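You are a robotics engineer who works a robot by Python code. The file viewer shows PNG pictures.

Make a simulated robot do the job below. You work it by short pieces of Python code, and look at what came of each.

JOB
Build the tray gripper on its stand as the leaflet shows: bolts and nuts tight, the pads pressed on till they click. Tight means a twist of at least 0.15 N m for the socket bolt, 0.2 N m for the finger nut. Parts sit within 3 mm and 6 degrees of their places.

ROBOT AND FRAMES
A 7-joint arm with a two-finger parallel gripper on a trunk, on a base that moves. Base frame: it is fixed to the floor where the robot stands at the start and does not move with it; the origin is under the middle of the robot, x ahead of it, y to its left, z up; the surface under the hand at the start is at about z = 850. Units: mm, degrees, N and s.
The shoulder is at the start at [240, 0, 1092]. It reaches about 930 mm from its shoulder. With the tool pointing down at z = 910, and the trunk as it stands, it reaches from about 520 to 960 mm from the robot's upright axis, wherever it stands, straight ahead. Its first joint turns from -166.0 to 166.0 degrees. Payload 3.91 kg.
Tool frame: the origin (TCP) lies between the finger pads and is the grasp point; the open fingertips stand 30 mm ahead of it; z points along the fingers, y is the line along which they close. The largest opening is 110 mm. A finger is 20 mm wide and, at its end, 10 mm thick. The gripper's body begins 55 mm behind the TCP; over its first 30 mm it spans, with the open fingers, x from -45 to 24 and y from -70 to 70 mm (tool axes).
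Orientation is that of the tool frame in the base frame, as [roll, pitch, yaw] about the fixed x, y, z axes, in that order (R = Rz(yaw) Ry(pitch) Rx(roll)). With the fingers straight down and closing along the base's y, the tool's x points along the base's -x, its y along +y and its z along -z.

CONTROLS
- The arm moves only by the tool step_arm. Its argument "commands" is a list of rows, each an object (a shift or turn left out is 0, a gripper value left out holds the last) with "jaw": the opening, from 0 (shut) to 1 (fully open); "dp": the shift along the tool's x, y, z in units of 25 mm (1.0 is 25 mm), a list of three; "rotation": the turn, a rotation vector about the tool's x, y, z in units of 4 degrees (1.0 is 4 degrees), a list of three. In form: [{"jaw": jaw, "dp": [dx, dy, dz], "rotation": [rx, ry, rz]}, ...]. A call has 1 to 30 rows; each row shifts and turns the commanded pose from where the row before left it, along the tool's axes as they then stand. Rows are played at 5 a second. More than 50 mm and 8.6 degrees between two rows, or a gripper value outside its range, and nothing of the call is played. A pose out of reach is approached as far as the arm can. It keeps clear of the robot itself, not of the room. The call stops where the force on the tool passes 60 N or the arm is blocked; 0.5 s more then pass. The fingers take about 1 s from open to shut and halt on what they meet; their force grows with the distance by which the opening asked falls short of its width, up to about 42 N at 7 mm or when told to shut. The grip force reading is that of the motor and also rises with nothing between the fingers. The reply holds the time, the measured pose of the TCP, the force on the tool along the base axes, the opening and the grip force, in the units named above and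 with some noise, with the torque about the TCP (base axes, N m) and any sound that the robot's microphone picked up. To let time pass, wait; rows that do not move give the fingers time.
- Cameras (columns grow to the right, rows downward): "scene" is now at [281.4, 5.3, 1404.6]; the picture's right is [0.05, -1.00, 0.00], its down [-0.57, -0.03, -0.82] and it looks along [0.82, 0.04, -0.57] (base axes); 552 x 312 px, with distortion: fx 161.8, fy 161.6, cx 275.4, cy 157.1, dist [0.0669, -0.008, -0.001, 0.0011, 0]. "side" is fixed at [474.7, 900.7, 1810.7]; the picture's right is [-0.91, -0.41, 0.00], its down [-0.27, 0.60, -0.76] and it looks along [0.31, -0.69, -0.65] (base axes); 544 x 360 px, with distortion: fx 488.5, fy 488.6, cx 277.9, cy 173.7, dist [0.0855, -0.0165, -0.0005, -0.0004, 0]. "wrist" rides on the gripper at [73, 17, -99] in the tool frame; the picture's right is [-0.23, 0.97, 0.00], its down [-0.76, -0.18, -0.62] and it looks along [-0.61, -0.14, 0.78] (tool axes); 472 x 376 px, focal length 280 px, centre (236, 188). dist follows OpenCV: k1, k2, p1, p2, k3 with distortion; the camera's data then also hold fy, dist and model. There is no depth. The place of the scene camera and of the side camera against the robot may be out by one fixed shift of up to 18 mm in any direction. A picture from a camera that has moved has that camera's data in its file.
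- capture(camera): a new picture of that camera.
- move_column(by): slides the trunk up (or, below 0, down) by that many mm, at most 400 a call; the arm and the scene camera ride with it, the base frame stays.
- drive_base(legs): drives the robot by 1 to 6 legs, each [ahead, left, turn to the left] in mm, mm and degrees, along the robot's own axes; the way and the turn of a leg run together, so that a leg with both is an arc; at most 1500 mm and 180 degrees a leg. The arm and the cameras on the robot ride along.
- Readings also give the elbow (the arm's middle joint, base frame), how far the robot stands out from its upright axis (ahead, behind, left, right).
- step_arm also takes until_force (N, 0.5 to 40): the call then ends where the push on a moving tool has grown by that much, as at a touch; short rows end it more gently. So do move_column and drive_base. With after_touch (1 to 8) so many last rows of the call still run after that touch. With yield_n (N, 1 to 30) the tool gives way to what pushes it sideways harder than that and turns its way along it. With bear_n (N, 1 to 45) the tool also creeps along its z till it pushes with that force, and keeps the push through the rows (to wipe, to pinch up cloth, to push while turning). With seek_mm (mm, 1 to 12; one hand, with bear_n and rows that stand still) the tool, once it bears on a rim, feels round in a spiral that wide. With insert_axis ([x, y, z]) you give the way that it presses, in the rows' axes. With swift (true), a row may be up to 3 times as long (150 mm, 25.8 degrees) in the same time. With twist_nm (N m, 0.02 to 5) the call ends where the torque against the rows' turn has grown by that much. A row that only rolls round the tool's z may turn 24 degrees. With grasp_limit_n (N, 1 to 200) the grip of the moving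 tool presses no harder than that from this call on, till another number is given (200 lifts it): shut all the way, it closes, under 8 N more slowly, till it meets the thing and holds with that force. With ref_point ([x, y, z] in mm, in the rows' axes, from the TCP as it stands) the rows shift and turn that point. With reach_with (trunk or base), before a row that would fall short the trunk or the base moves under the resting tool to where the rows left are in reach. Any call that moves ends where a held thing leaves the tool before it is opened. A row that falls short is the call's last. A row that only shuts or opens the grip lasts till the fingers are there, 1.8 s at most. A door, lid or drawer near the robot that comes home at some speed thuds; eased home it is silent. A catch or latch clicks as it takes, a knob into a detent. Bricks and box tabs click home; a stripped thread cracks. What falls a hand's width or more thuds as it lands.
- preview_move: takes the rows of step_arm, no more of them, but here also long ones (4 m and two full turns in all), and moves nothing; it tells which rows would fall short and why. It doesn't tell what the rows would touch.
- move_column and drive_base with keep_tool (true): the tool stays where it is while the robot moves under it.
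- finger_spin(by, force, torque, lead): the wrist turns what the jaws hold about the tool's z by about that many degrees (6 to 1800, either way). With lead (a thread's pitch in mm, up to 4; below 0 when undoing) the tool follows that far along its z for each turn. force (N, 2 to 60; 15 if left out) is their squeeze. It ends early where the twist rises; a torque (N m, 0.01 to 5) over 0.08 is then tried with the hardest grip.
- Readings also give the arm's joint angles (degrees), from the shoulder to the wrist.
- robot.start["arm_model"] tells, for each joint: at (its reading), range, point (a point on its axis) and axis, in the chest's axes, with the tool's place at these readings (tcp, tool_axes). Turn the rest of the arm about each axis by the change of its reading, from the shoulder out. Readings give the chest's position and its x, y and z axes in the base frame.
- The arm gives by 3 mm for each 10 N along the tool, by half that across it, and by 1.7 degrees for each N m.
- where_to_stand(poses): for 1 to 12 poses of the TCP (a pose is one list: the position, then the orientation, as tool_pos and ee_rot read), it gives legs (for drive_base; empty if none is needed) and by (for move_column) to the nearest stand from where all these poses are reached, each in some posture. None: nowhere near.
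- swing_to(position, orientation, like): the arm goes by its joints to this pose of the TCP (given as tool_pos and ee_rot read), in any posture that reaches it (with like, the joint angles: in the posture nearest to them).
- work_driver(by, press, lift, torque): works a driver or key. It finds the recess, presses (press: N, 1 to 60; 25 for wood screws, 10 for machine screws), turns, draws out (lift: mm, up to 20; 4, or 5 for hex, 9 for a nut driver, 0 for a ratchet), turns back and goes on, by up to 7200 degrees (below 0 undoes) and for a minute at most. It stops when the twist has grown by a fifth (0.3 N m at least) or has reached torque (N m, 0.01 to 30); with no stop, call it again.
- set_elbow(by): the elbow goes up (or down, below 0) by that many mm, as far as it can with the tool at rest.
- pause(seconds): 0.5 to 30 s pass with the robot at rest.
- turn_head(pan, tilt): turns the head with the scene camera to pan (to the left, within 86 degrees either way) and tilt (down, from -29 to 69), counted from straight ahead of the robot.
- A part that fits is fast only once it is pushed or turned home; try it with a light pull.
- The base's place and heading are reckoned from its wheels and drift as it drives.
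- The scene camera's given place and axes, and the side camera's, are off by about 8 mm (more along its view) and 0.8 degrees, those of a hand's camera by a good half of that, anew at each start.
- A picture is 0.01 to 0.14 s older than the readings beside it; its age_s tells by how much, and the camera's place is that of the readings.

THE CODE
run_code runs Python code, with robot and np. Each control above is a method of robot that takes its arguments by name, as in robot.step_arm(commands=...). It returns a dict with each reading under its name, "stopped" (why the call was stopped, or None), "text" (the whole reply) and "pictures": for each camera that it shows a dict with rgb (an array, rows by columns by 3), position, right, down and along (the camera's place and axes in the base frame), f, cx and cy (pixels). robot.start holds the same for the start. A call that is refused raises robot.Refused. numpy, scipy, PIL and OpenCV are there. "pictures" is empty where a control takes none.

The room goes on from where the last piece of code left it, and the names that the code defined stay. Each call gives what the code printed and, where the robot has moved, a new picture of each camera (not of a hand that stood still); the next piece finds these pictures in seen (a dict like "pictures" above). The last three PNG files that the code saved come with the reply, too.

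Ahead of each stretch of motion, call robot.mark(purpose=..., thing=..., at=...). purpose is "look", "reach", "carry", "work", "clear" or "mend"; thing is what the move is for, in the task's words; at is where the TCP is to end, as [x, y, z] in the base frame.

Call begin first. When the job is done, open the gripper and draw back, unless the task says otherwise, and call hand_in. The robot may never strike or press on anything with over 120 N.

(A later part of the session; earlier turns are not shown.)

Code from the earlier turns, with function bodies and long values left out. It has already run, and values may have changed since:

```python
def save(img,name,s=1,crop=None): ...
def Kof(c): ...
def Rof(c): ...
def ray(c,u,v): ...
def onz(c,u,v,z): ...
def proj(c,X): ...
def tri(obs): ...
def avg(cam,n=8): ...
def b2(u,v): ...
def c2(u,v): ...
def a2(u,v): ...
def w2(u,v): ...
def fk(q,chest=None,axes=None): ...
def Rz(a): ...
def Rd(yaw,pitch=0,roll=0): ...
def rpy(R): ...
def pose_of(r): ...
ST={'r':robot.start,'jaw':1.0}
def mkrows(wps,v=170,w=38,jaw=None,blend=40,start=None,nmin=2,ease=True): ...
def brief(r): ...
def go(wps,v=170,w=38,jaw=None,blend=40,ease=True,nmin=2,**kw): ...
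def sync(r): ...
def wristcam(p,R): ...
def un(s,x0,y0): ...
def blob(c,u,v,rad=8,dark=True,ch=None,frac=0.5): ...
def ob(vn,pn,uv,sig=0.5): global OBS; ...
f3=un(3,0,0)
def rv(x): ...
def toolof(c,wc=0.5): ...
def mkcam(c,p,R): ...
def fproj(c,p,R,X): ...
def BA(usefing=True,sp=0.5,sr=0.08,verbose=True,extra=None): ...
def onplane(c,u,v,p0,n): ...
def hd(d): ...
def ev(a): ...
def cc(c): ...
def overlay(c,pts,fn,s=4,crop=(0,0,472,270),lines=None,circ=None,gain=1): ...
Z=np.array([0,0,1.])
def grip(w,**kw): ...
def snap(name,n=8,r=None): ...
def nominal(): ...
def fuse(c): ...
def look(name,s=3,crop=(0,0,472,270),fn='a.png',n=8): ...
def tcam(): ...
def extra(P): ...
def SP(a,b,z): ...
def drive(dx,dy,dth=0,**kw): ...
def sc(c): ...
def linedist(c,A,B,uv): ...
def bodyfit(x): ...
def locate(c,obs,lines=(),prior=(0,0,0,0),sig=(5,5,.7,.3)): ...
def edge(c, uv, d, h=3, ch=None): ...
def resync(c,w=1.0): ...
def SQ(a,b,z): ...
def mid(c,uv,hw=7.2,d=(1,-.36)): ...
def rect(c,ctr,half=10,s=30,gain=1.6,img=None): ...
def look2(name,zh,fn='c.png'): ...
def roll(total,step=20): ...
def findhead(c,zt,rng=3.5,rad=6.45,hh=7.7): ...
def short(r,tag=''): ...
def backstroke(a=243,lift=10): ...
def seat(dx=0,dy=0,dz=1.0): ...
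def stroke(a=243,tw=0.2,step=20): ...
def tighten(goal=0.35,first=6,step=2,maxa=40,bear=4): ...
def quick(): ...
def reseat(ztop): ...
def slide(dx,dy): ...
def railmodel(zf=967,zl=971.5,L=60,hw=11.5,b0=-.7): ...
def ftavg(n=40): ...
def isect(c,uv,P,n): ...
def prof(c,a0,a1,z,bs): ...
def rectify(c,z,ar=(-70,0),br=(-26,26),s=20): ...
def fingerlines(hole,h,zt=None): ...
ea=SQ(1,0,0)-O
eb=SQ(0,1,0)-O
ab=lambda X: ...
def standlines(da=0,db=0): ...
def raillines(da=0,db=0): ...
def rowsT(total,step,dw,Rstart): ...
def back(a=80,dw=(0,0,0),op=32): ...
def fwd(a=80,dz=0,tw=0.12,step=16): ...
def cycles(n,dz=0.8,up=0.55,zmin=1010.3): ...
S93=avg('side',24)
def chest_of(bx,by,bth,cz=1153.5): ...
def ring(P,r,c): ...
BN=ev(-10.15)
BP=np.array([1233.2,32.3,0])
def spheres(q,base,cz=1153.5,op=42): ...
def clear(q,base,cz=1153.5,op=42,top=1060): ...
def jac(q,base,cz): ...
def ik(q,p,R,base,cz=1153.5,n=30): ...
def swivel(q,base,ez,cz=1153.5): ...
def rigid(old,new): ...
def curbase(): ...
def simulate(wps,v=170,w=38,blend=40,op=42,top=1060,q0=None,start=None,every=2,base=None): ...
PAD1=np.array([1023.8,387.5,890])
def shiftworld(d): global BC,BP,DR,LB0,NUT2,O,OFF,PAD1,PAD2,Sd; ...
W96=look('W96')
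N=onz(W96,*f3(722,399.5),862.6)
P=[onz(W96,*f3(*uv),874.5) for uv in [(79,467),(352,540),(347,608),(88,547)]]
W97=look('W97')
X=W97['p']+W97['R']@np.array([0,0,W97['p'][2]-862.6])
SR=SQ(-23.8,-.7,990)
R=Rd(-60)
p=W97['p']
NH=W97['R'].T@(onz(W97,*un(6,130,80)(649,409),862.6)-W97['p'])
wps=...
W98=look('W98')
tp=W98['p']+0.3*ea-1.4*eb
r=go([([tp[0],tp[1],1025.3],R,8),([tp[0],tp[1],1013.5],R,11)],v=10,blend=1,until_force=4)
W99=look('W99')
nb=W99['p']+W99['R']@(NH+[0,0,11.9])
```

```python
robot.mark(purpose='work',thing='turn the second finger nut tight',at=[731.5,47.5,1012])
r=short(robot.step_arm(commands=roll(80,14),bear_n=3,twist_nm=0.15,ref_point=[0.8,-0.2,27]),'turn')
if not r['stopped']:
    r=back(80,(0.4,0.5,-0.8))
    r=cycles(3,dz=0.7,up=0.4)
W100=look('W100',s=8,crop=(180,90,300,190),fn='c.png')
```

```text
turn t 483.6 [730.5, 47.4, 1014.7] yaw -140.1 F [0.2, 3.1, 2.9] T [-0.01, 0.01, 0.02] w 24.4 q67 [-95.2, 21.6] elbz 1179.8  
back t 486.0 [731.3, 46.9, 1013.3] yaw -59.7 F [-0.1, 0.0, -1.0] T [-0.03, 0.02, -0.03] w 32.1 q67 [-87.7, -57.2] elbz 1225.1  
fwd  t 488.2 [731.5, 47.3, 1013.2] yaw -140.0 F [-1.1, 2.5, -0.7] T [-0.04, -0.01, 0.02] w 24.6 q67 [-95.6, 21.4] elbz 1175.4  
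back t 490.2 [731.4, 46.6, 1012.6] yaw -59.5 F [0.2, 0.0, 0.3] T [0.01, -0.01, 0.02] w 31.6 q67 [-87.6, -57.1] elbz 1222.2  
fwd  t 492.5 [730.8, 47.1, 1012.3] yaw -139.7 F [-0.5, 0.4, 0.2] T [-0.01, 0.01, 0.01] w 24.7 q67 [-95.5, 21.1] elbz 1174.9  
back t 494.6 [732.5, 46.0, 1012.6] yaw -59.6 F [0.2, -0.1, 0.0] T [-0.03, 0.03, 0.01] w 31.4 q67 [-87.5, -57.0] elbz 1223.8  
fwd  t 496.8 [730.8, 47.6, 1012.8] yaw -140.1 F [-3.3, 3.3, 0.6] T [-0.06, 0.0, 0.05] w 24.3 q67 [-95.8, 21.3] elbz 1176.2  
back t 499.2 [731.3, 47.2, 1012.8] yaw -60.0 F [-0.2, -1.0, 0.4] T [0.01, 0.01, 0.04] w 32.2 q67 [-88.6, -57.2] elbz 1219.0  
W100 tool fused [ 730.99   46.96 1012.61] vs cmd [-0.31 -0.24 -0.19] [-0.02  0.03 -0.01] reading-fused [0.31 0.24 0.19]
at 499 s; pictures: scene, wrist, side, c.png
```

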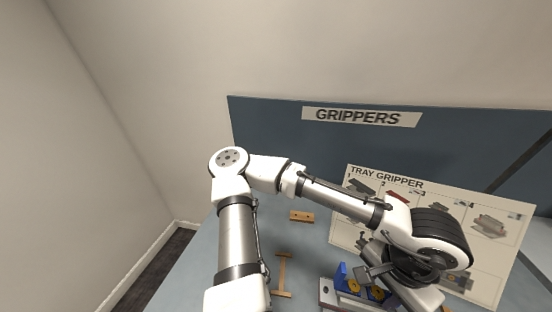

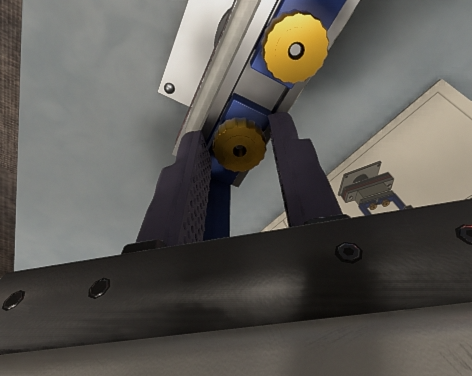

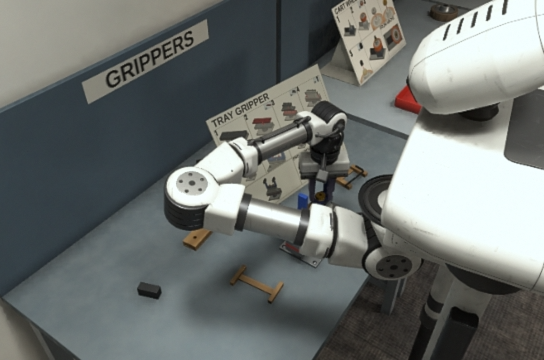

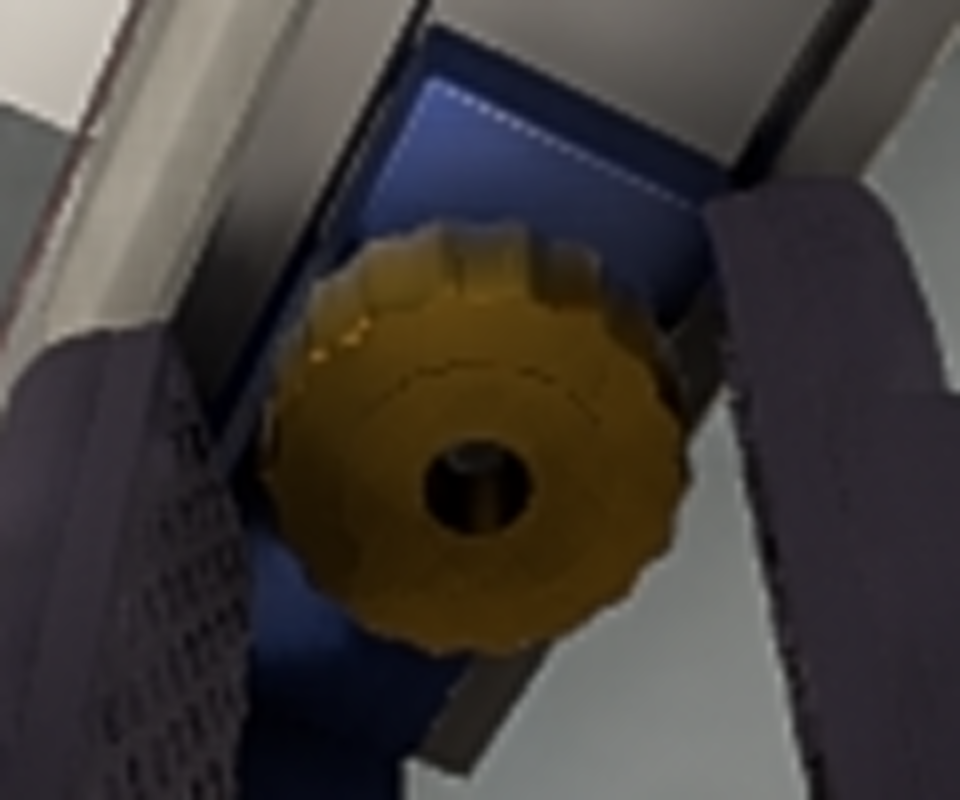

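```python
r=cycles(13,dz=0.42,up=0.3)
W101=look('W101',s=8,crop=(180,90,300,190),fn='c.png')
```

```text
fwd  t 501.4 [730.4, 48.9, 1013.0] yaw -139.8 F [-1.0, 3.0, -0.6] T [-0.05, 0.01, 0.04] w 24.5 q67 [-95.9, 21.3] elbz 1171.9  
back t 503.3 [730.7, 48.7, 1011.8] yaw -59.9 F [-0.3, -0.5, 0.0] T [0.04, 0.03, 0.02] w 31.3 q67 [-88.2, -57.2] elbz 1220.2  
fwd  t 505.6 [731.1, 48.2, 1012.1] yaw -139.9 F [2.2, 3.7, 3.4] T [0.0, 0.03, 0.01] w 24.5 q67 [-96.3, 21.1] elbz 1173.9  
back t 507.9 [728.9, 47.0, 1013.6] yaw -59.6 F [-0.5, 0.2, 0.1] T [-0.01, 0.01, 0.05] w 31.8 q67 [-89.2, -57.8] elbz 1215.7  
fwd  t 510.1 [731.8, 48.5, 1012.8] yaw -140.1 F [-0.3, 3.7, 0.0] T [-0.01, -0.04, 0.05] w 24.1 q67 [-96.6, 21.2] elbz 1170.5  
back t 511.9 [731.2, 46.9, 1012.9] yaw -59.7 F [0.2, 0.4, -0.7] T [-0.01, 0.0, -0.01] w 32.0 q67 [-89.5, -57.4] elbz 1211.2  
fwd  t 514.1 [730.7, 48.4, 1013.0] yaw -139.8 F [-3.7, 3.7, 1.2] T [-0.02, -0.04, 0.05] w 24.5 q67 [-96.7, 21.0] elbz 1169.9  
back t 516.4 [731.7, 47.6, 1013.0] yaw -59.7 F [-0.4, -0.2, 0.0] T [0.01, 0.0, -0.01] w 31.8 q67 [-89.9, -57.6] elbz 1214.1  
fwd  t 518.6 [730.0, 47.4, 1013.4] yaw -139.8 F [-2.5, 3.1, 2.1] T [-0.04, -0.06, 0.01] w 24.6 q67 [-97.0, 20.9] elbz 1167.2  
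back t 521.0 [730.5, 46.8, 1011.7] yaw -59.7 F [-0.3, -0.5, -0.2] T [0.01, 0.01, 0.03] w 31.8 q67 [-89.9, -57.7] elbz 1213.3  
fwd  t 523.3 [731.3, 47.8, 1012.1] yaw -140.0 F [-0.2, -0.3, -0.2] T [-0.03, 0.0, 0.02] w 24.1 q67 [-97.4, 20.9] elbz 1163.5  
back t 525.4 [733.0, 47.0, 1012.8] yaw -59.6 F [0.4, 0.1, -0.3] T [-0.01, -0.01, -0.02] w 32.2 q67 [-89.9, -57.3] elbz 1211.0  
fwd  t 527.6 [731.0, 47.9, 1013.6] yaw -140.1 F [-1.2, 1.1, 0.4] T [0.04, -0.05, 0.0] w 24.8 q67 [-96.9, 21.1] elbz 1166.8  
back t 529.6 [730.5, 47.4, 1013.5] yaw -59.8 F [0.3, 0.0, -0.6] T [0.03, 0.03, 0.0] w 31.4 q67 [-90.1, -57.8] elbz 1210.2  
fwd  t 531.9 [731.1, 48.2, 1013.3] yaw -140.3 F [-0.1, 2.6, 2.8] T [-0.07, 0.0, 0.01] w 24.7 q67 [-97.2, 21.2] elbz 1167.1  
back t 534.4 [731.1, 46.4, 1012.4] yaw -59.7 F [0.5, 0.0, 0.3] T [-0.01, -0.03, 0.01] w 31.5 q67 [-90.4, -58.0] elbz 1206.5  
fwd  t 536.6 [730.4, 46.7, 1010.3] yaw -140.0 F [-0.2, 0.0, -0.4] T [0.01, 0.03, 0.01] w 24.2 q67 [-97.7, 20.8] elbz 1158.6  
back t 538.5 [730.5, 46.5, 1010.5] yaw -59.6 F [-0.3, -0.6, 0.7] T [0.0, -0.02, 0.0] w 32.2 q67 [-90.3, -58.0] elbz 1205.8  
fwd  t 540.7 [730.9, 47.1, 1010.3] yaw -139.9 F [0.0, 2.5, -0.2] T [-0.04, -0.02, 0.03] w 24.2 q67 [-97.8, 20.7] elbz 1161.1  
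back t 542.5 [732.0, 48.2, 1012.2] yaw -59.6 F [0.2, 0.4, 1.0] T [0.02, -0.01, -0.01] w 32.6 q67 [-90.3, -57.9] elbz 1208.1  
fwd  t 544.7 [730.2, 48.5, 1011.2] yaw -139.7 F [-1.0, 0.2, -0.2] T [0.03, -0.02, 0.04] w 24.5 q67 [-98.0, 20.5] elbz 1159.5  
back t 546.8 [731.6, 47.7, 1013.6] yaw -59.9 F [-0.3, 0.3, 0.9] T [-0.01, 0.0, 0.02] w 31.7 q67 [-90.4, -57.9] elbz 1207.8  
fwd  t 549.1 [730.1, 47.4, 1011.0] yaw -139.7 F [-0.1, -0.4, 2.0] T [0.06, -0.01, 0.05] w 24.2 q67 [-97.9, 20.5] elbz 1160.1  
back t 551.2 [732.0, 48.2, 1011.4] yaw -59.7 F [0.4, -0.4, 0.9] T [-0.02, 0.0, -0.02] w 32.3 q67 [-90.3, -57.8] elbz 1201.8  
fwd  t 553.4 [731.9, 48.5, 1011.1] yaw -139.6 F [-0.2, 3.1, -0.1] T [-0.05, -0.02, -0.01] w 24.3 q67 [-98.0, 20.3] elbz 1157.9  
back t 555.3 [731.5, 48.0, 1011.6] yaw -59.7 F [-0.4, 0.5, -0.2] T [0.0, -0.01, 0.0] w 32.8 q67 [-90.7, -58.1] elbz 1204.0  
W101 tool fused [ 730.76   47.42 1011.64] vs cmd [-0.74 -0.58  0.04] [-0.05 -0.04 -0.02] reading-fused [ 0.74  0.58 -0.04]
at 555 s; pictures: scene, wrist, side, c.png
```

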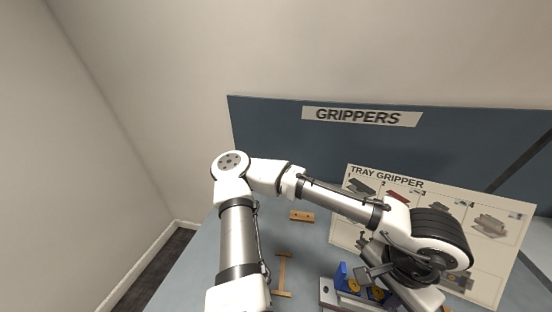

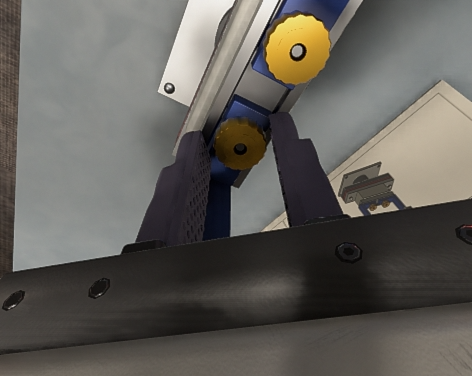

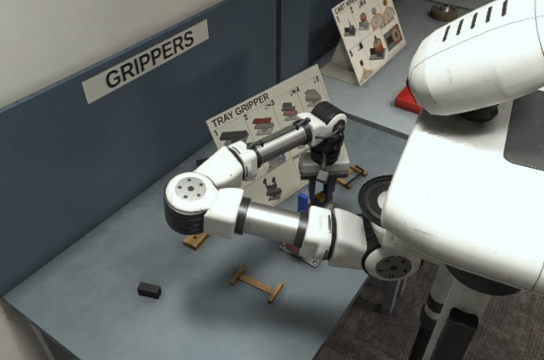

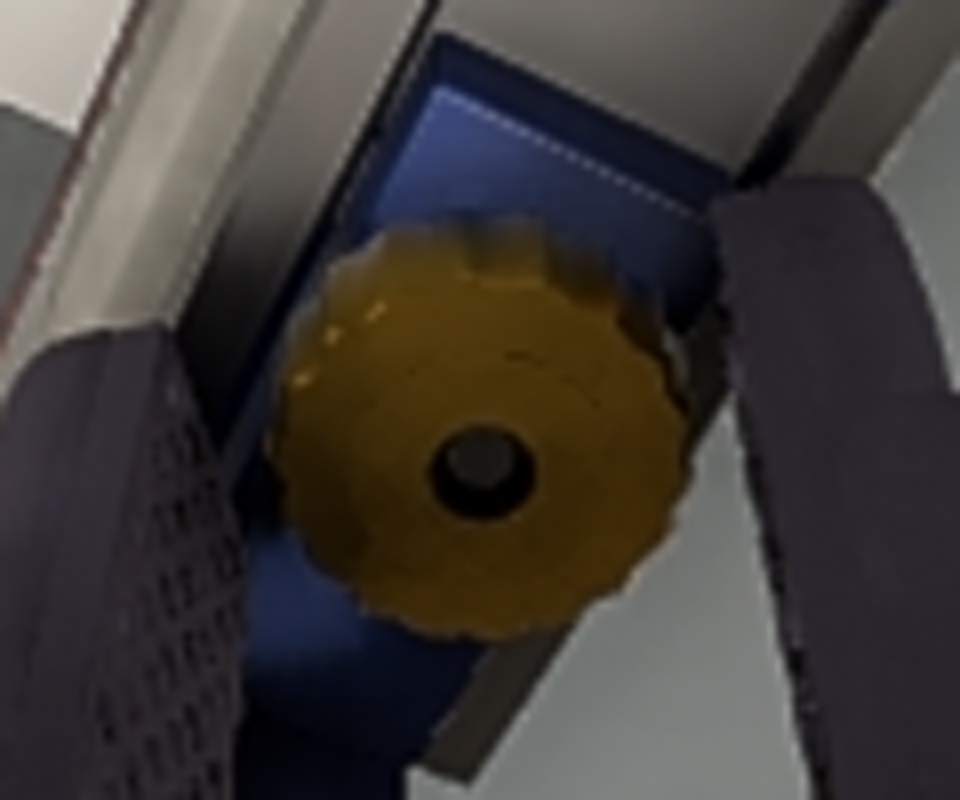

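```python
yawof=lambda r:r['ee_rot'][2]%360-180
for k in range(4):
    r=fwd(80 if k==0 else 60,0.2,tw=0.12,step=11 if k==0 else 5)
    met=bool(r['stopped']) or r['ft_torque'][2]>0.1
    if met and yawof(r)>-118: break
    r=back(-60-yawof(r)-(10 if met else 0),(0,0,0.2))
    if met:
        r=short(robot.step_arm(commands=[{'jaw':0}]),'shut');break
if met: r=tighten(goal=0.34,first=6,step=3,maxa=yawof(r)+140,bear=0)
```

```text
fwd  t 558.4 [731.9, 48.6, 1011.4] yaw -139.5 F [0.3, 0.8, 1.0] T [0.04, -0.05, -0.13] w 24.6 q67 [-97.9, 20.4] elbz 1159.7 stopped in row 10: the torque grew by the amount asked; the commanded pose is now the measured one 
back t 560.2 [731.1, 47.4, 1010.5] yaw -69.5 F [-1.3, 0.6, 0.0] T [-0.03, 0.03, -0.02] w 31.8 q67 [-92.3, -48.6] elbz 1196.6  
shut t 561.0 [730.8, 48.7, 1011.1] yaw -69.8 F [1.8, 1.3, 0.7] T [0.02, -0.03, 0.06] w 24.5 q67 [-92.2, -48.3] elbz 1197.8  
tight t 561.7 [730.8, 48.7, 1011.1] yaw -75.1 F [0.7, 3.7, 0.2] T [0.01, 0.01, 0.19] w 24.5 q67 [-92.8, -43.1] elbz 1191.2  
tight t 562.3 [730.8, 48.7, 1011.1] yaw -77.9 F [2.6, 4.3, 2.9] T [-0.04, 0.02, 0.26] w 24.5 q67 [-93.2, -40.3] elbz 1190.5  
tight t 562.8 [730.9, 48.7, 1011.1] yaw -81.1 F [-0.6, 2.7, 2.6] T [0.01, -0.02, 0.32] w 24.5 q67 [-93.5, -37.2] elbz 1185.6  
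tight t 563.3 [730.9, 48.7, 1011.1] yaw -83.6 F [-0.8, 3.7, 3.0] T [0.02, 0.01, 0.36] w 24.5 q67 [-93.2, -34.5] elbz 1187.4
at 563 s; pictures: scene, wrist, side
```

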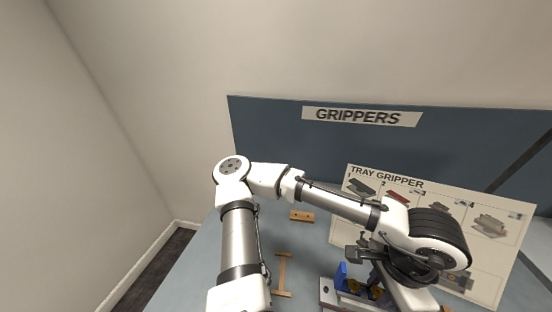

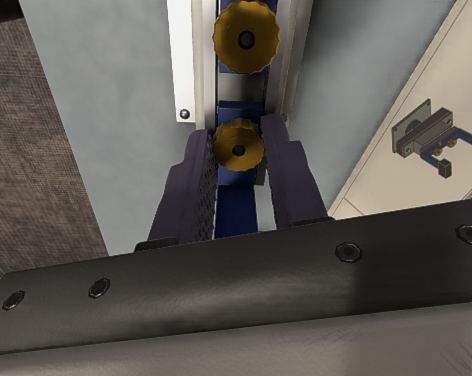

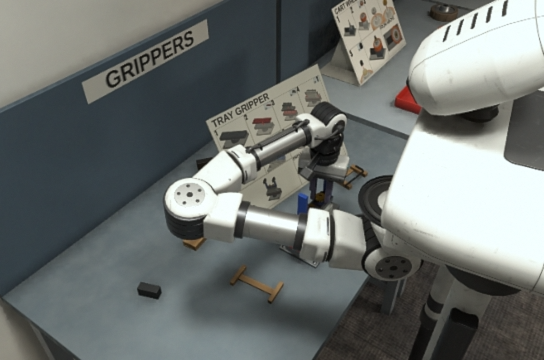

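```python
W102=look('W102',fn='b.png')
sd=avg('side',8);print('pad1 moved?',np.abs(sd['rgbf']/sd['rgbf'][270:310,125:175].mean()-S93['rgbf']/S93['rgbf'][270:310,125:175].mean())[278:303,133:166].max())
resync(W102,0.7);p=ST['p'].copy()
H=9.9-90
pre=np.r_[PAD1[:2],922]
wps=[(p+[0,0,30],Rd(-84),80),(SQ(-12,-62,1048),Rd(-84),130),([960,310,1000],Rd(H)),(pre+[-4,-5,18],Rd(H)),(pre,Rd(H),70)]
simulate(wps,blend=30,op=68,every=3)
robot.mark(purpose='clear',thing='second finger nut',at=[float(x) for x in SQ(-12,-62,1048)])
grip(40)
robot.mark(purpose='reach',thing='first pad',at=[float(PAD1[0]),float(PAD1[1]),884])
rows,path=mkrows(wps,170,38,blend=30);rows[7]['jaw']=68/110
r=robot.step_arm(commands=rows);ST['r']=r;ST['p'],ST['R']=path[-1] if not r['stopped'] else pose_of(r);brief(r)
W103=look('W103')
def padlines(ce,h,zt=874.5):
    e=ev(h);n=ev(h+90);C=np.r_[ce[:2],zt]
    return [[C+a*25*e+b*9.75*n-dz*Z for a,b in [(-1,-1),(1,-1),(1,1),(-1,1),(-1,-1)]] for dz in (0,23.8)]
overlay(W103,None,'a.png',s=6,crop=(120,60,360,220),lines=padlines(PAD1,9.9),gain=1.8)
```

```text
W102 tool fused [ 731.28   48.   1010.98] vs cmd [ 0.38 -0.7  -0.12] [ 0.02 -0.05 -0.07] reading-fused [-0.38  0.7   0.12]
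pad1 moved? 0.11880552971586555
0 [ 731.   48. 1011.] [ -23.   95.   79.  140. -102.  -93.  -34.] ez 1190 {'leaf': (157.0, 'finger'), 'board': (353.0, 'fore300'), 'upr': (4.0, 'conn')} 
3 [ 737.   48. 1038.] [ -23.   97.   74.  138. -106.  -95.  -32.] ez 1201 {'leaf': (165.0, 'finger'), 'board': (354.0, 'fore300'), 'upr': (19.0, 'finger')} 
6 [ 801.   64. 1045.] [ -29.   95.   74.  131. -104.  -98.  -20.] ez 1192 {'leaf': (123.0, 'finger'), 'board': (354.0, 'body'), 'upr': (40.0, 'finger')} 
9 [ 853.  143. 1031.] [ -43.   91.   75.  131. -101. -100.   -6.] ez 1166 {'leaf': (107.0, 'finger'), 'board': (316.0, 'body'), 'upr': (39.0, 'body')} 
12 [ 905.  224. 1016.] [ -55.   88.   77.  126.  -96. -101.   10.] ez 1146 {'leaf': (151.0, 'conn'), 'board': (279.0, 'body'), 'upr': (100.0, 'body')} 
15 [957. 304. 999.] [ -62.   86.   79.  117.  -92. -101.   25.] ez 1133 {'leaf': (205.0, 'conn'), 'board': (242.0, 'body'), 'upr': (190.0, 'body')} 
18 [1007.  368.  950.] [-64.  83.  84. 106. -85. -97.  39.] ez 1111 {'leaf': (254.0, 'conn'), 'board': (205.0, 'body'), 'upr': (202.0, 'upper')} 
21 [1020.  385.  922.] [-64.  82.  86. 102. -83. -95.  42.] ez 1099 {'leaf': (269.0, 'conn'), 'board': (194.0, 'body'), 'upr': (202.0, 'upper')} 
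t 564.5 pos [730.9, 48.8, 1011.1] rot [179.7, 0.0, 96.3] F [0.6, 0.1, 0.2] T [-0.03, 0.05, 0.01] w 40.6 g 0.1 
  q [-23.0, 95.4, 78.5, 140.4, -102.0, -93.3, -34.4] elb [870.7, 380.4, 1187.4] base [283.5, 274.6, 0.0] chest z 1148.9 stopped: None
  >> mean force: [-0.28, 0.06, -0.2]
  >> joints allow a turn about the tool's z of: [200.0, -140.0]
t 569.2 pos [1025.9, 379.4, 919.6] rot [-179.9, -0.1, 98.7] F [0.8, -0.1, 0.8] T [0.04, 0.01, 0.03] w 68.6 g 0.1 
  q [-62.6, 84.4, 88.7, 101.2, -84.7, -92.5, 43.1] elb [722.2, 576.3, 1112.8] base [283.5, 274.6, 0.0] chest z 1147.6 stopped: None
  >> joints allow a turn about the tool's z of: [130.0, -220.0]
W103 tool fused [1026.69  379.18  919.32] vs cmd [ 6.34 -6.02 -2.68] [ 0.14  0.1  -1.24] reading-fused [-0.79  0.22  0.28]
at 569 s; pictures: scene, wrist, side, b.png, a.png
```

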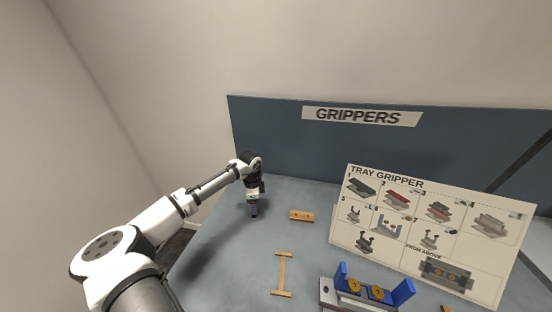

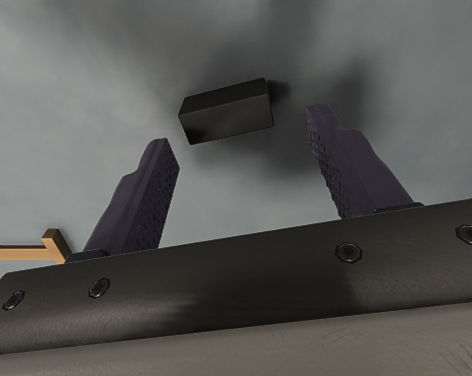

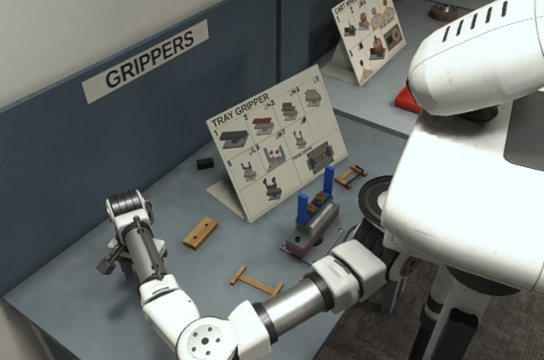

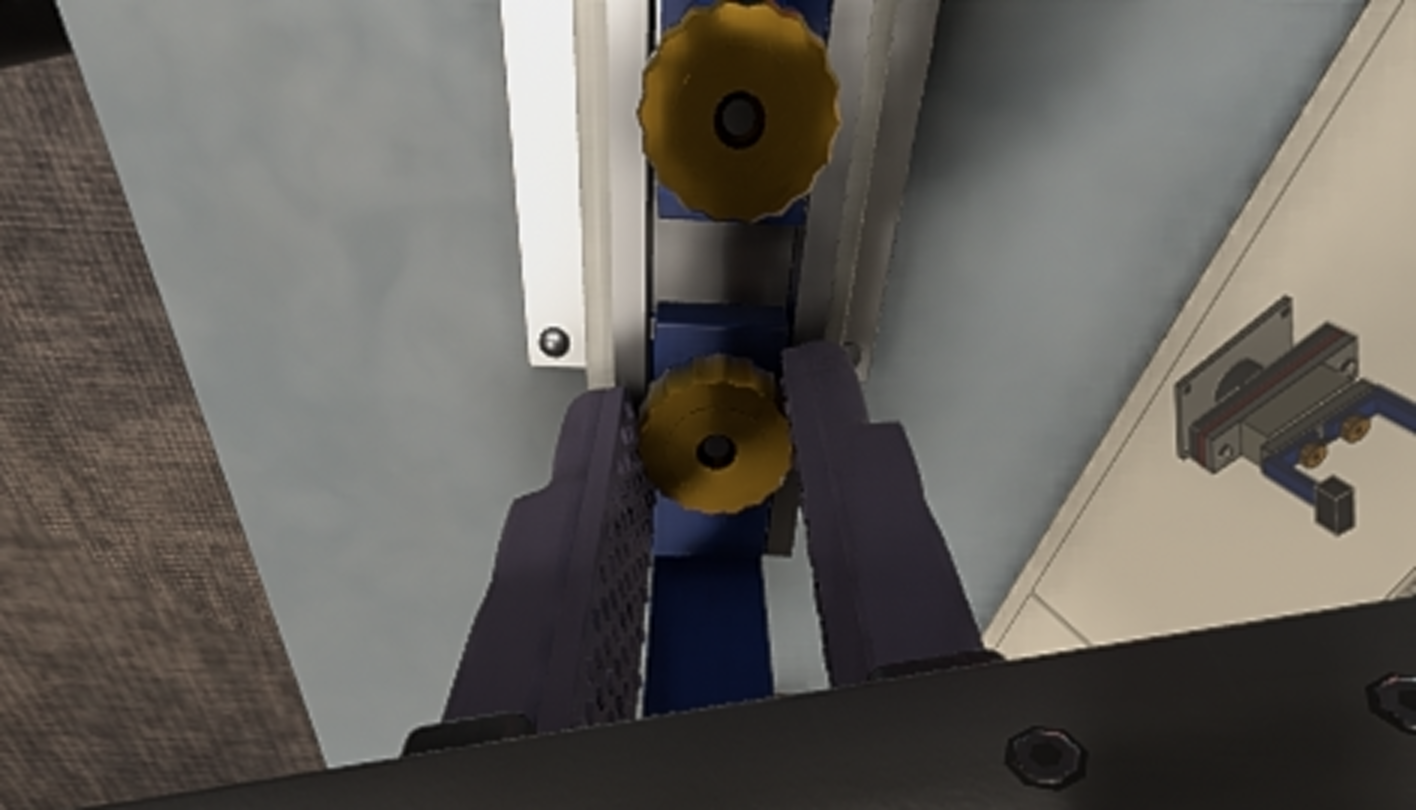

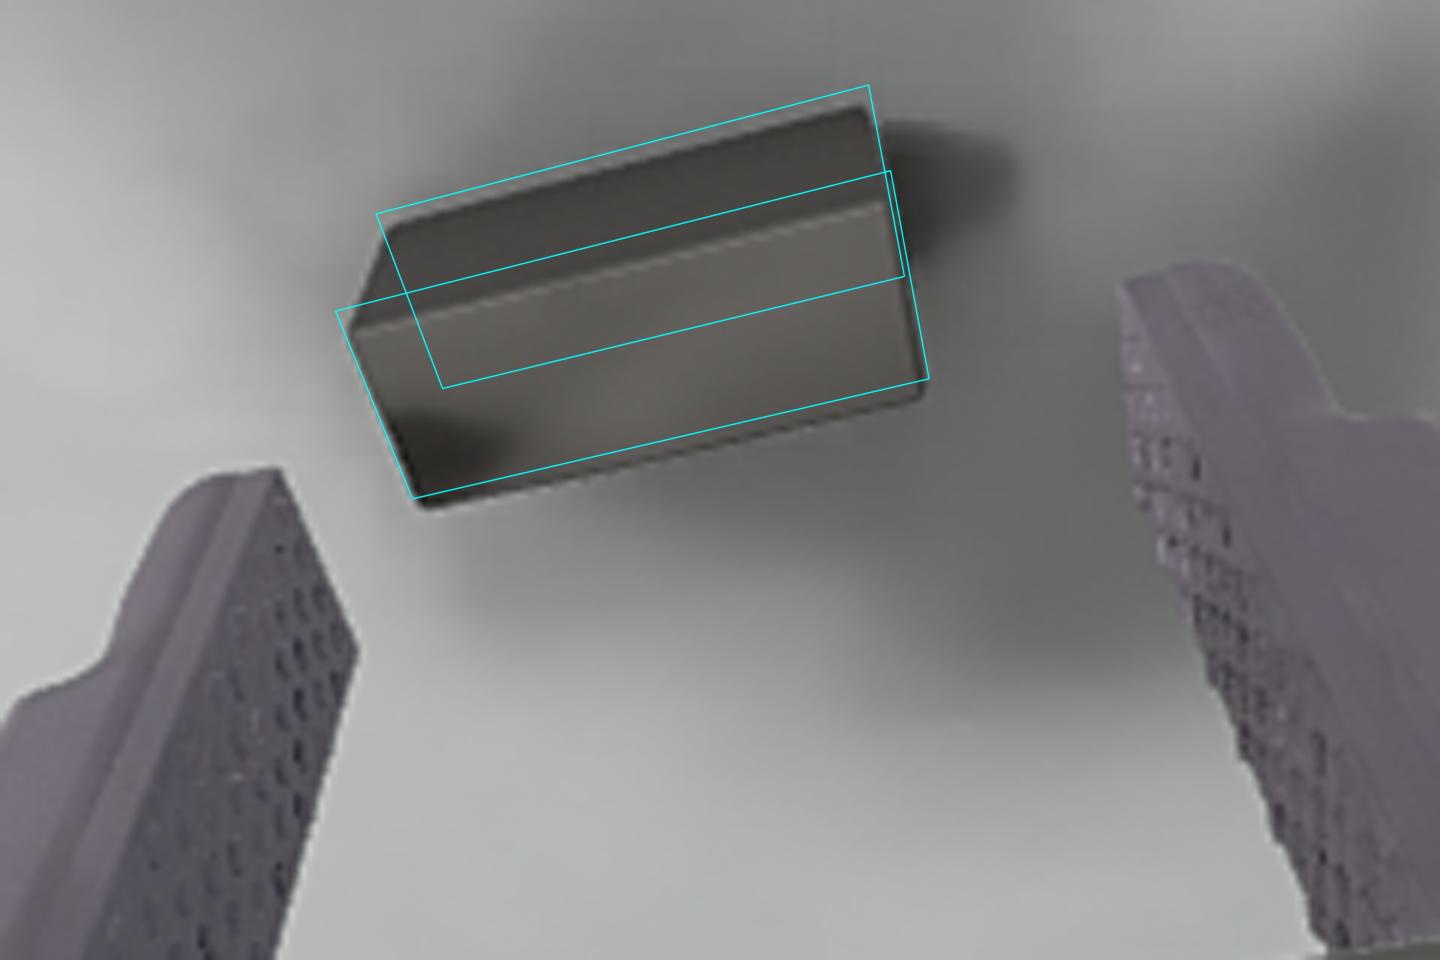

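```python
gq=un(6,120,60)
P=[onz(W103,*gq(*uv),874.5) for uv in [(345,326),(888,194),(927,397),(421,513)]]
ce=np.mean(P,0);h=(hd(P[1]-P[0])+hd(P[2]-P[3]))/2
print('pad1',ce,hd(P[1]-P[0]),hd(P[2]-P[3]),[round(np.linalg.norm(P[i]-P[i-1]),1) for i in range(4)],onz(W103,*gq(386,227),850.7)-P[0],onz(W103,*gq(866,102),850.7)-P[1])
S103=avg('side',16);C103=avg('scene',16)
resync(W103,0.95)
r=go([([ce[0],ce[1],907],Rd(h-90),35),([ce[0],ce[1],884],Rd(h-90))],v=50,blend=8)
r=grip(0)
W104=look('W104')
overlay(W104,None,'a.png',s=6,crop=(120,80,360,240),lines=padlines(W104['p'],hd(W104['R'][:,1])),gain=1.8)
```

```text
pad1 [1020.55  383.45  874.5 ] 9.473031750498619 9.809086230457277 [np.float64(19.6), np.float64(49.1), np.float64(19.4), np.float64(49.3)] [  0.18   0.05 -23.8 ] [ -0.03   0.41 -23.8 ]
t 570.8 pos [1020.9, 383.5, 884.9] rot [179.9, -0.2, 99.5] F [0.3, 0.0, -0.5] T [0.0, 0.0, 0.03] w 68.6 g 0.1 
  q [-63.7, 82.3, 92.2, 101.6, -82.0, -89.5, 42.5] elb [715.4, 575.0, 1095.4] base [283.5, 274.6, 0.0] chest z 1148.0 stopped: None
  >> joints allow a turn about the tool's z of: [130.0, -220.0]
  err [0.35 0.05 0.9 ] [ 0.21 -0.07 -0.14]
t 572.0 pos [1021.0, 383.6, 885.1] rot [180.0, 0.5, 99.6] F [0.4, 0.2, 0.1] T [-0.02, -0.01, -0.02] w 49.4 g 42.2 
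  q [-63.9, 82.1, 92.0, 101.5, -82.2, -89.4, 42.8] elb [715.6, 579.3, 1095.5] base [283.5, 274.6, 0.0] chest z 1148.0 stopped: None
  >> mean force: [0.12, -0.2, 0.08]
  >> joints allow a turn about the tool's z of: [130.0, -220.0]
W104 tool fused [1020.81  382.83  884.71] vs cmd [ 0.25 -0.62  0.71] [-0.47 -0.04 -0.11] reading-fused [0.19 0.77 0.39]
at 572 s; pictures: scene, wrist, side, a.png
```

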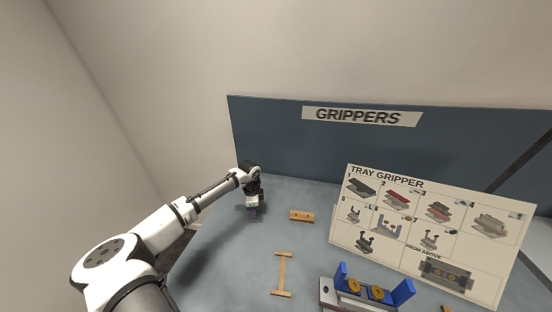

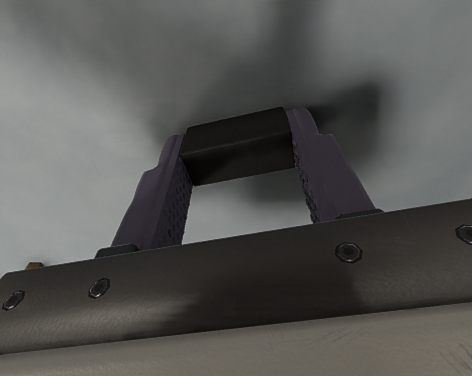

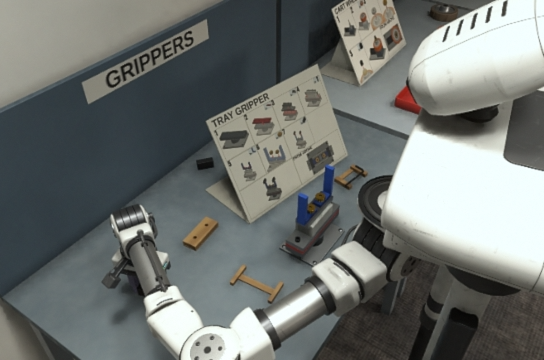

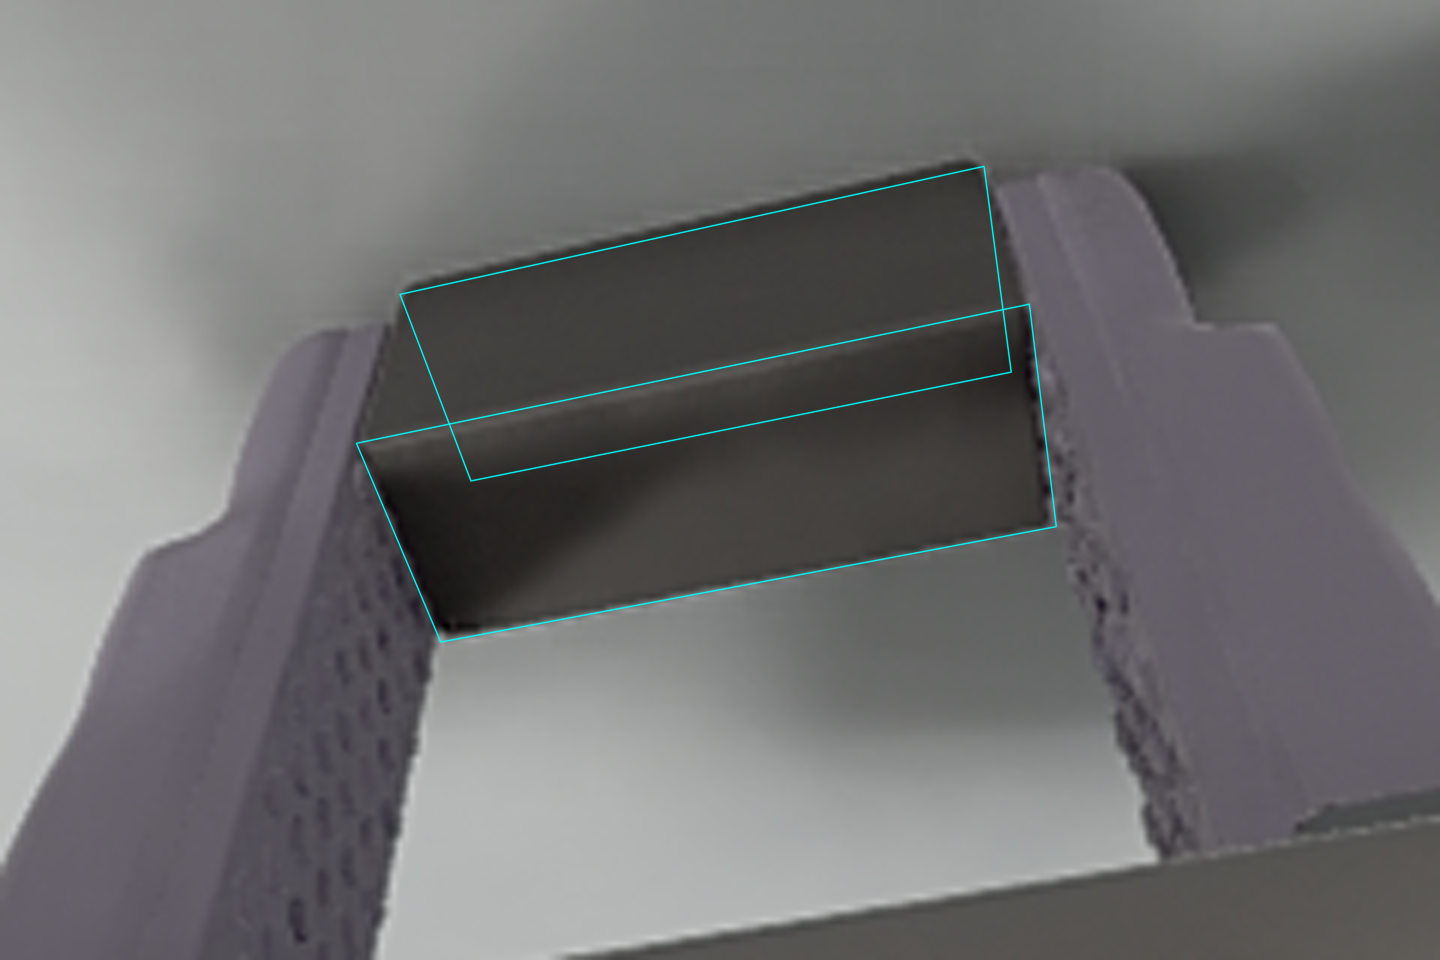

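```python
gq=un(6,120,80)
tl=lambda c,X:c['R'].T@(X-c['p'])
Pb=[tl(W104,onz(W104,*gq(*uv),850.7)) for uv in [(402,287),(978,156)]];Pt=[tl(W104,onz(W104,*gq(*uv),874.5)) for uv in [(441,638),(1052,524)]];print(Pb,Pt)
PH=np.array([0.5,-0.3,34.0])
UL=SQ(60.3,-1.0,1058.5);R=Rd(-100)
tp=UL-R@PH+16*Z
resync(W104,0.4);p=ST['p'].copy()
wps=[(p+[-3,-3,45],None,100),([860,240,1095],Rd(-92)),(tp+[14,10,10],R,130),(tp,R,45)]
simulate(wps,blend=50,op=50,every=3);pv=robot.preview_move(commands=mkrows(wps,blend=50)[0]);print(pv['text'])
if pv['text'].startswith('every'):
    robot.mark(purpose='carry',thing='first pad onto the left finger',at=[float(tp[0]),float(tp[1]),1078])
    r=go(wps,blend=50)
    W105=look('W105')
    pb=W105['p']+W105['R']@PH;print('pad bottom',ab(pb))
    overlay(W105,None,'a.png',s=5,crop=(100,0,400,240),lines=standlines(0,-.6)[:2]+padlines(pb,hd(W105['R'][:,1]),pb[2]+23.8))
```

```text
[array([ 10.59, -24.55,  33.94]), array([10.96, 24.69, 33.9 ])] [array([ -9.33, -24.81,  10.3 ]), array([-9.4 , 24.74, 10.27])]
0 [1021.  383.  884.] [-64.  82.  92. 102. -82. -89.  42.] ez 1097 {'leaf': (263.0, 'conn'), 'board': (194.0, 'body'), 'upr': (201.0, 'upper')} 
3 [1013.  376.  924.] [-64.  85.  89. 104. -85. -92.  41.] ez 1116 {'leaf': (259.0, 'conn'), 'board': (200.0, 'body'), 'upr': (201.0, 'upper')} 
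6 [964. 332. 986.] [-65.  89.  83. 116. -92. -97.  34.] ez 1145 {'leaf': (228.0, 'conn'), 'board': (240.0, 'body'), 'upr': (201.0, 'upper')} 
9 [ 904.  279. 1048.] [ -64.   93.   74.  126. -102. -101.   25.] ez 1178 {'leaf': (210.0, 'conn'), 'board': (290.0, 'body'), 'upr': (150.0, 'body')} 
12 [ 846.  226. 1096.] [ -59.   98.   66.  132. -113. -102.   16.] ez 1213 {'leaf': (199.0, 'finger'), 'board': (338.0, 'body'), 'upr': (100.0, 'finger')} 
15 [ 792.  173. 1111.] [ -51.  102.   62.  137. -119.  -99.    6.] ez 1242 {'leaf': (205.0, 'finger'), 'board': (383.0, 'body'), 'upr': (40.0, 'finger')} 
18 [ 752.  135. 1113.] [ -45.  106.   60.  140. -123.  -95.   -1.] ez 1265 {'leaf': (222.0, 'finger'), 'board': (416.0, 'body'), 'upr': (23.0, 'finger')} 
20 [ 746.  131. 1108.] [ -44.  106.   61.  141. -123.  -94.   -2.] ez 1267 {'leaf': (224.0, 'finger'), 'board': (422.0, 'body'), 'upr': (21.0, 'finger')} 
every row is in reach
t 576.5 pos [747.2, 130.5, 1107.3] rot [-179.7, 0.2, 79.9] F [-0.5, -0.9, 0.7] T [0.0, -0.07, -0.03] w 49.4 g 42.0 
  q [-44.6, 107.9, 61.3, 140.5, -123.4, -92.9, -1.4] elb [789.4, 487.5, 1275.0] base [283.5, 274.6, 0.0] chest z 1147.7 stopped: None
  >> joints allow a turn about the tool's z of: [180.0, -180.0]
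  err [ 0.94 -0.55 -1.2 ] [-0.14  0.33 -0.1 ]
W105 tool fused [ 746.58  130.24 1107.55] vs cmd [ 0.33 -0.81 -0.95] [-0.16  0.24 -0.12] reading-fused [ 0.62  0.26 -0.25]
pad bottom [  59.44   -1.34 1073.55]
at 576 s; pictures: scene, wrist, side, a.png
```

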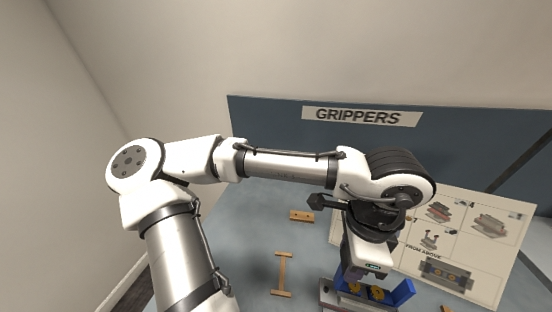

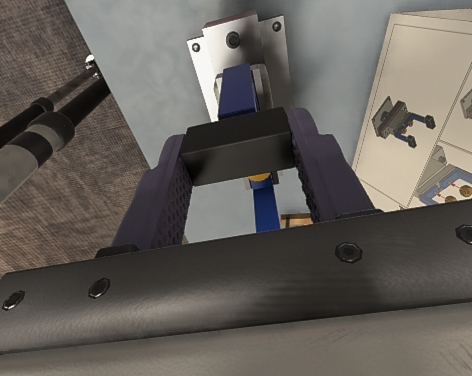

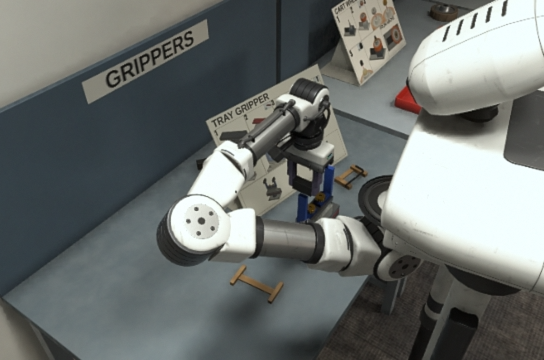

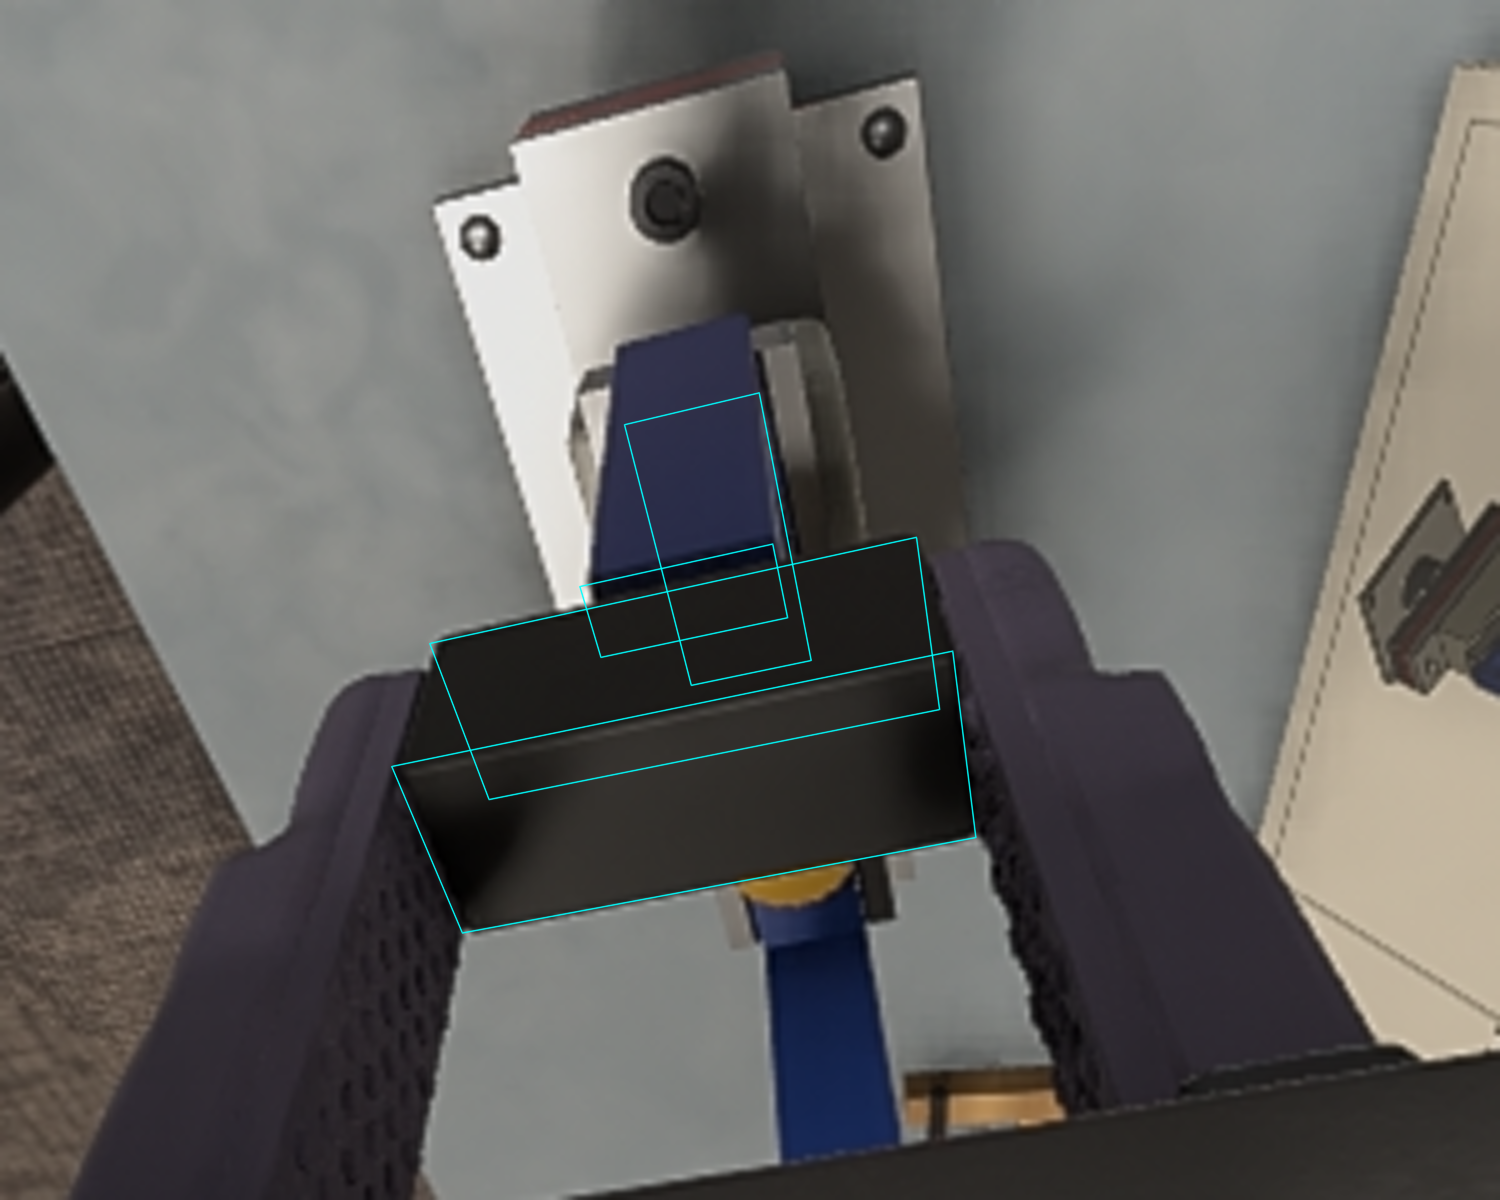

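```python
gq=un(5,100,0)
print([ab(onz(W105,*gq(*uv),1058)) for uv in [(590,580),(778,539)]],[ab(onz(W105,*gq(*uv),968.5)) for uv in [(616,346),(748,313)]])
tp=W105['p']+0.9*ea-0.15*eb
resync(W105,0.65)
r=go([([tp[0],tp[1],1099],R,25),([tp[0],tp[1],1068],R,14)],v=20,blend=2,until_force=5)
W106=look('W106')
pb=W106['p']+W106['R']@PH;print('pad bottom',ab(pb))
overlay(W106,None,'a.png',s=5,crop=(100,0,400,240),lines=standlines(0.4,-1.4)[:2]+padlines(pb,hd(W106['R'][:,1]),pb[2]+23.8))
```

```text
[array([  65.48,    8.46, 1058.  ]), array([  65.4 ,  -12.79, 1058.  ])] [array([ 65.17,   9.14, 968.5 ]), array([ 65.23, -12.58, 968.5 ])]
t 579.8 pos [746.4, 130.9, 1075.0] rot [179.9, 0.3, 80.0] F [0.7, 1.6, -1.0] T [0.04, 0.09, 0.05] w 49.4 g 42.3 
  q [-44.6, 106.2, 66.6, 143.6, -118.2, -89.8, -2.2] elb [791.4, 490.8, 1261.9] base [283.5, 274.6, 0.0] chest z 1148.0 stopped: stopped in row 14: the force on the tool changed by as much as was asked; the commanded pose now lies on the row's line, as far along as the tool got
  >> joints allow a turn about the tool's z of: [180.0, -180.0]
  >> heard: snap
  >> stopped in row 14: the force on the tool changed by as much as was asked; the commanded pose now lies on the row's line, as far along as the tool got
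  err [-0.49 -0.2   7.  ] [-0.31 -0.05  0.  ]
W106 tool fused [ 746.72  130.32 1074.88] vs cmd [ 0.32 -0.58 -0.12] [-0.03  0.02 -0.07] reading-fused [-0.32  0.58  0.12]
pad bottom [  59.47   -1.64 1040.87]
at 580 s; pictures: scene, wrist, side, a.png
```

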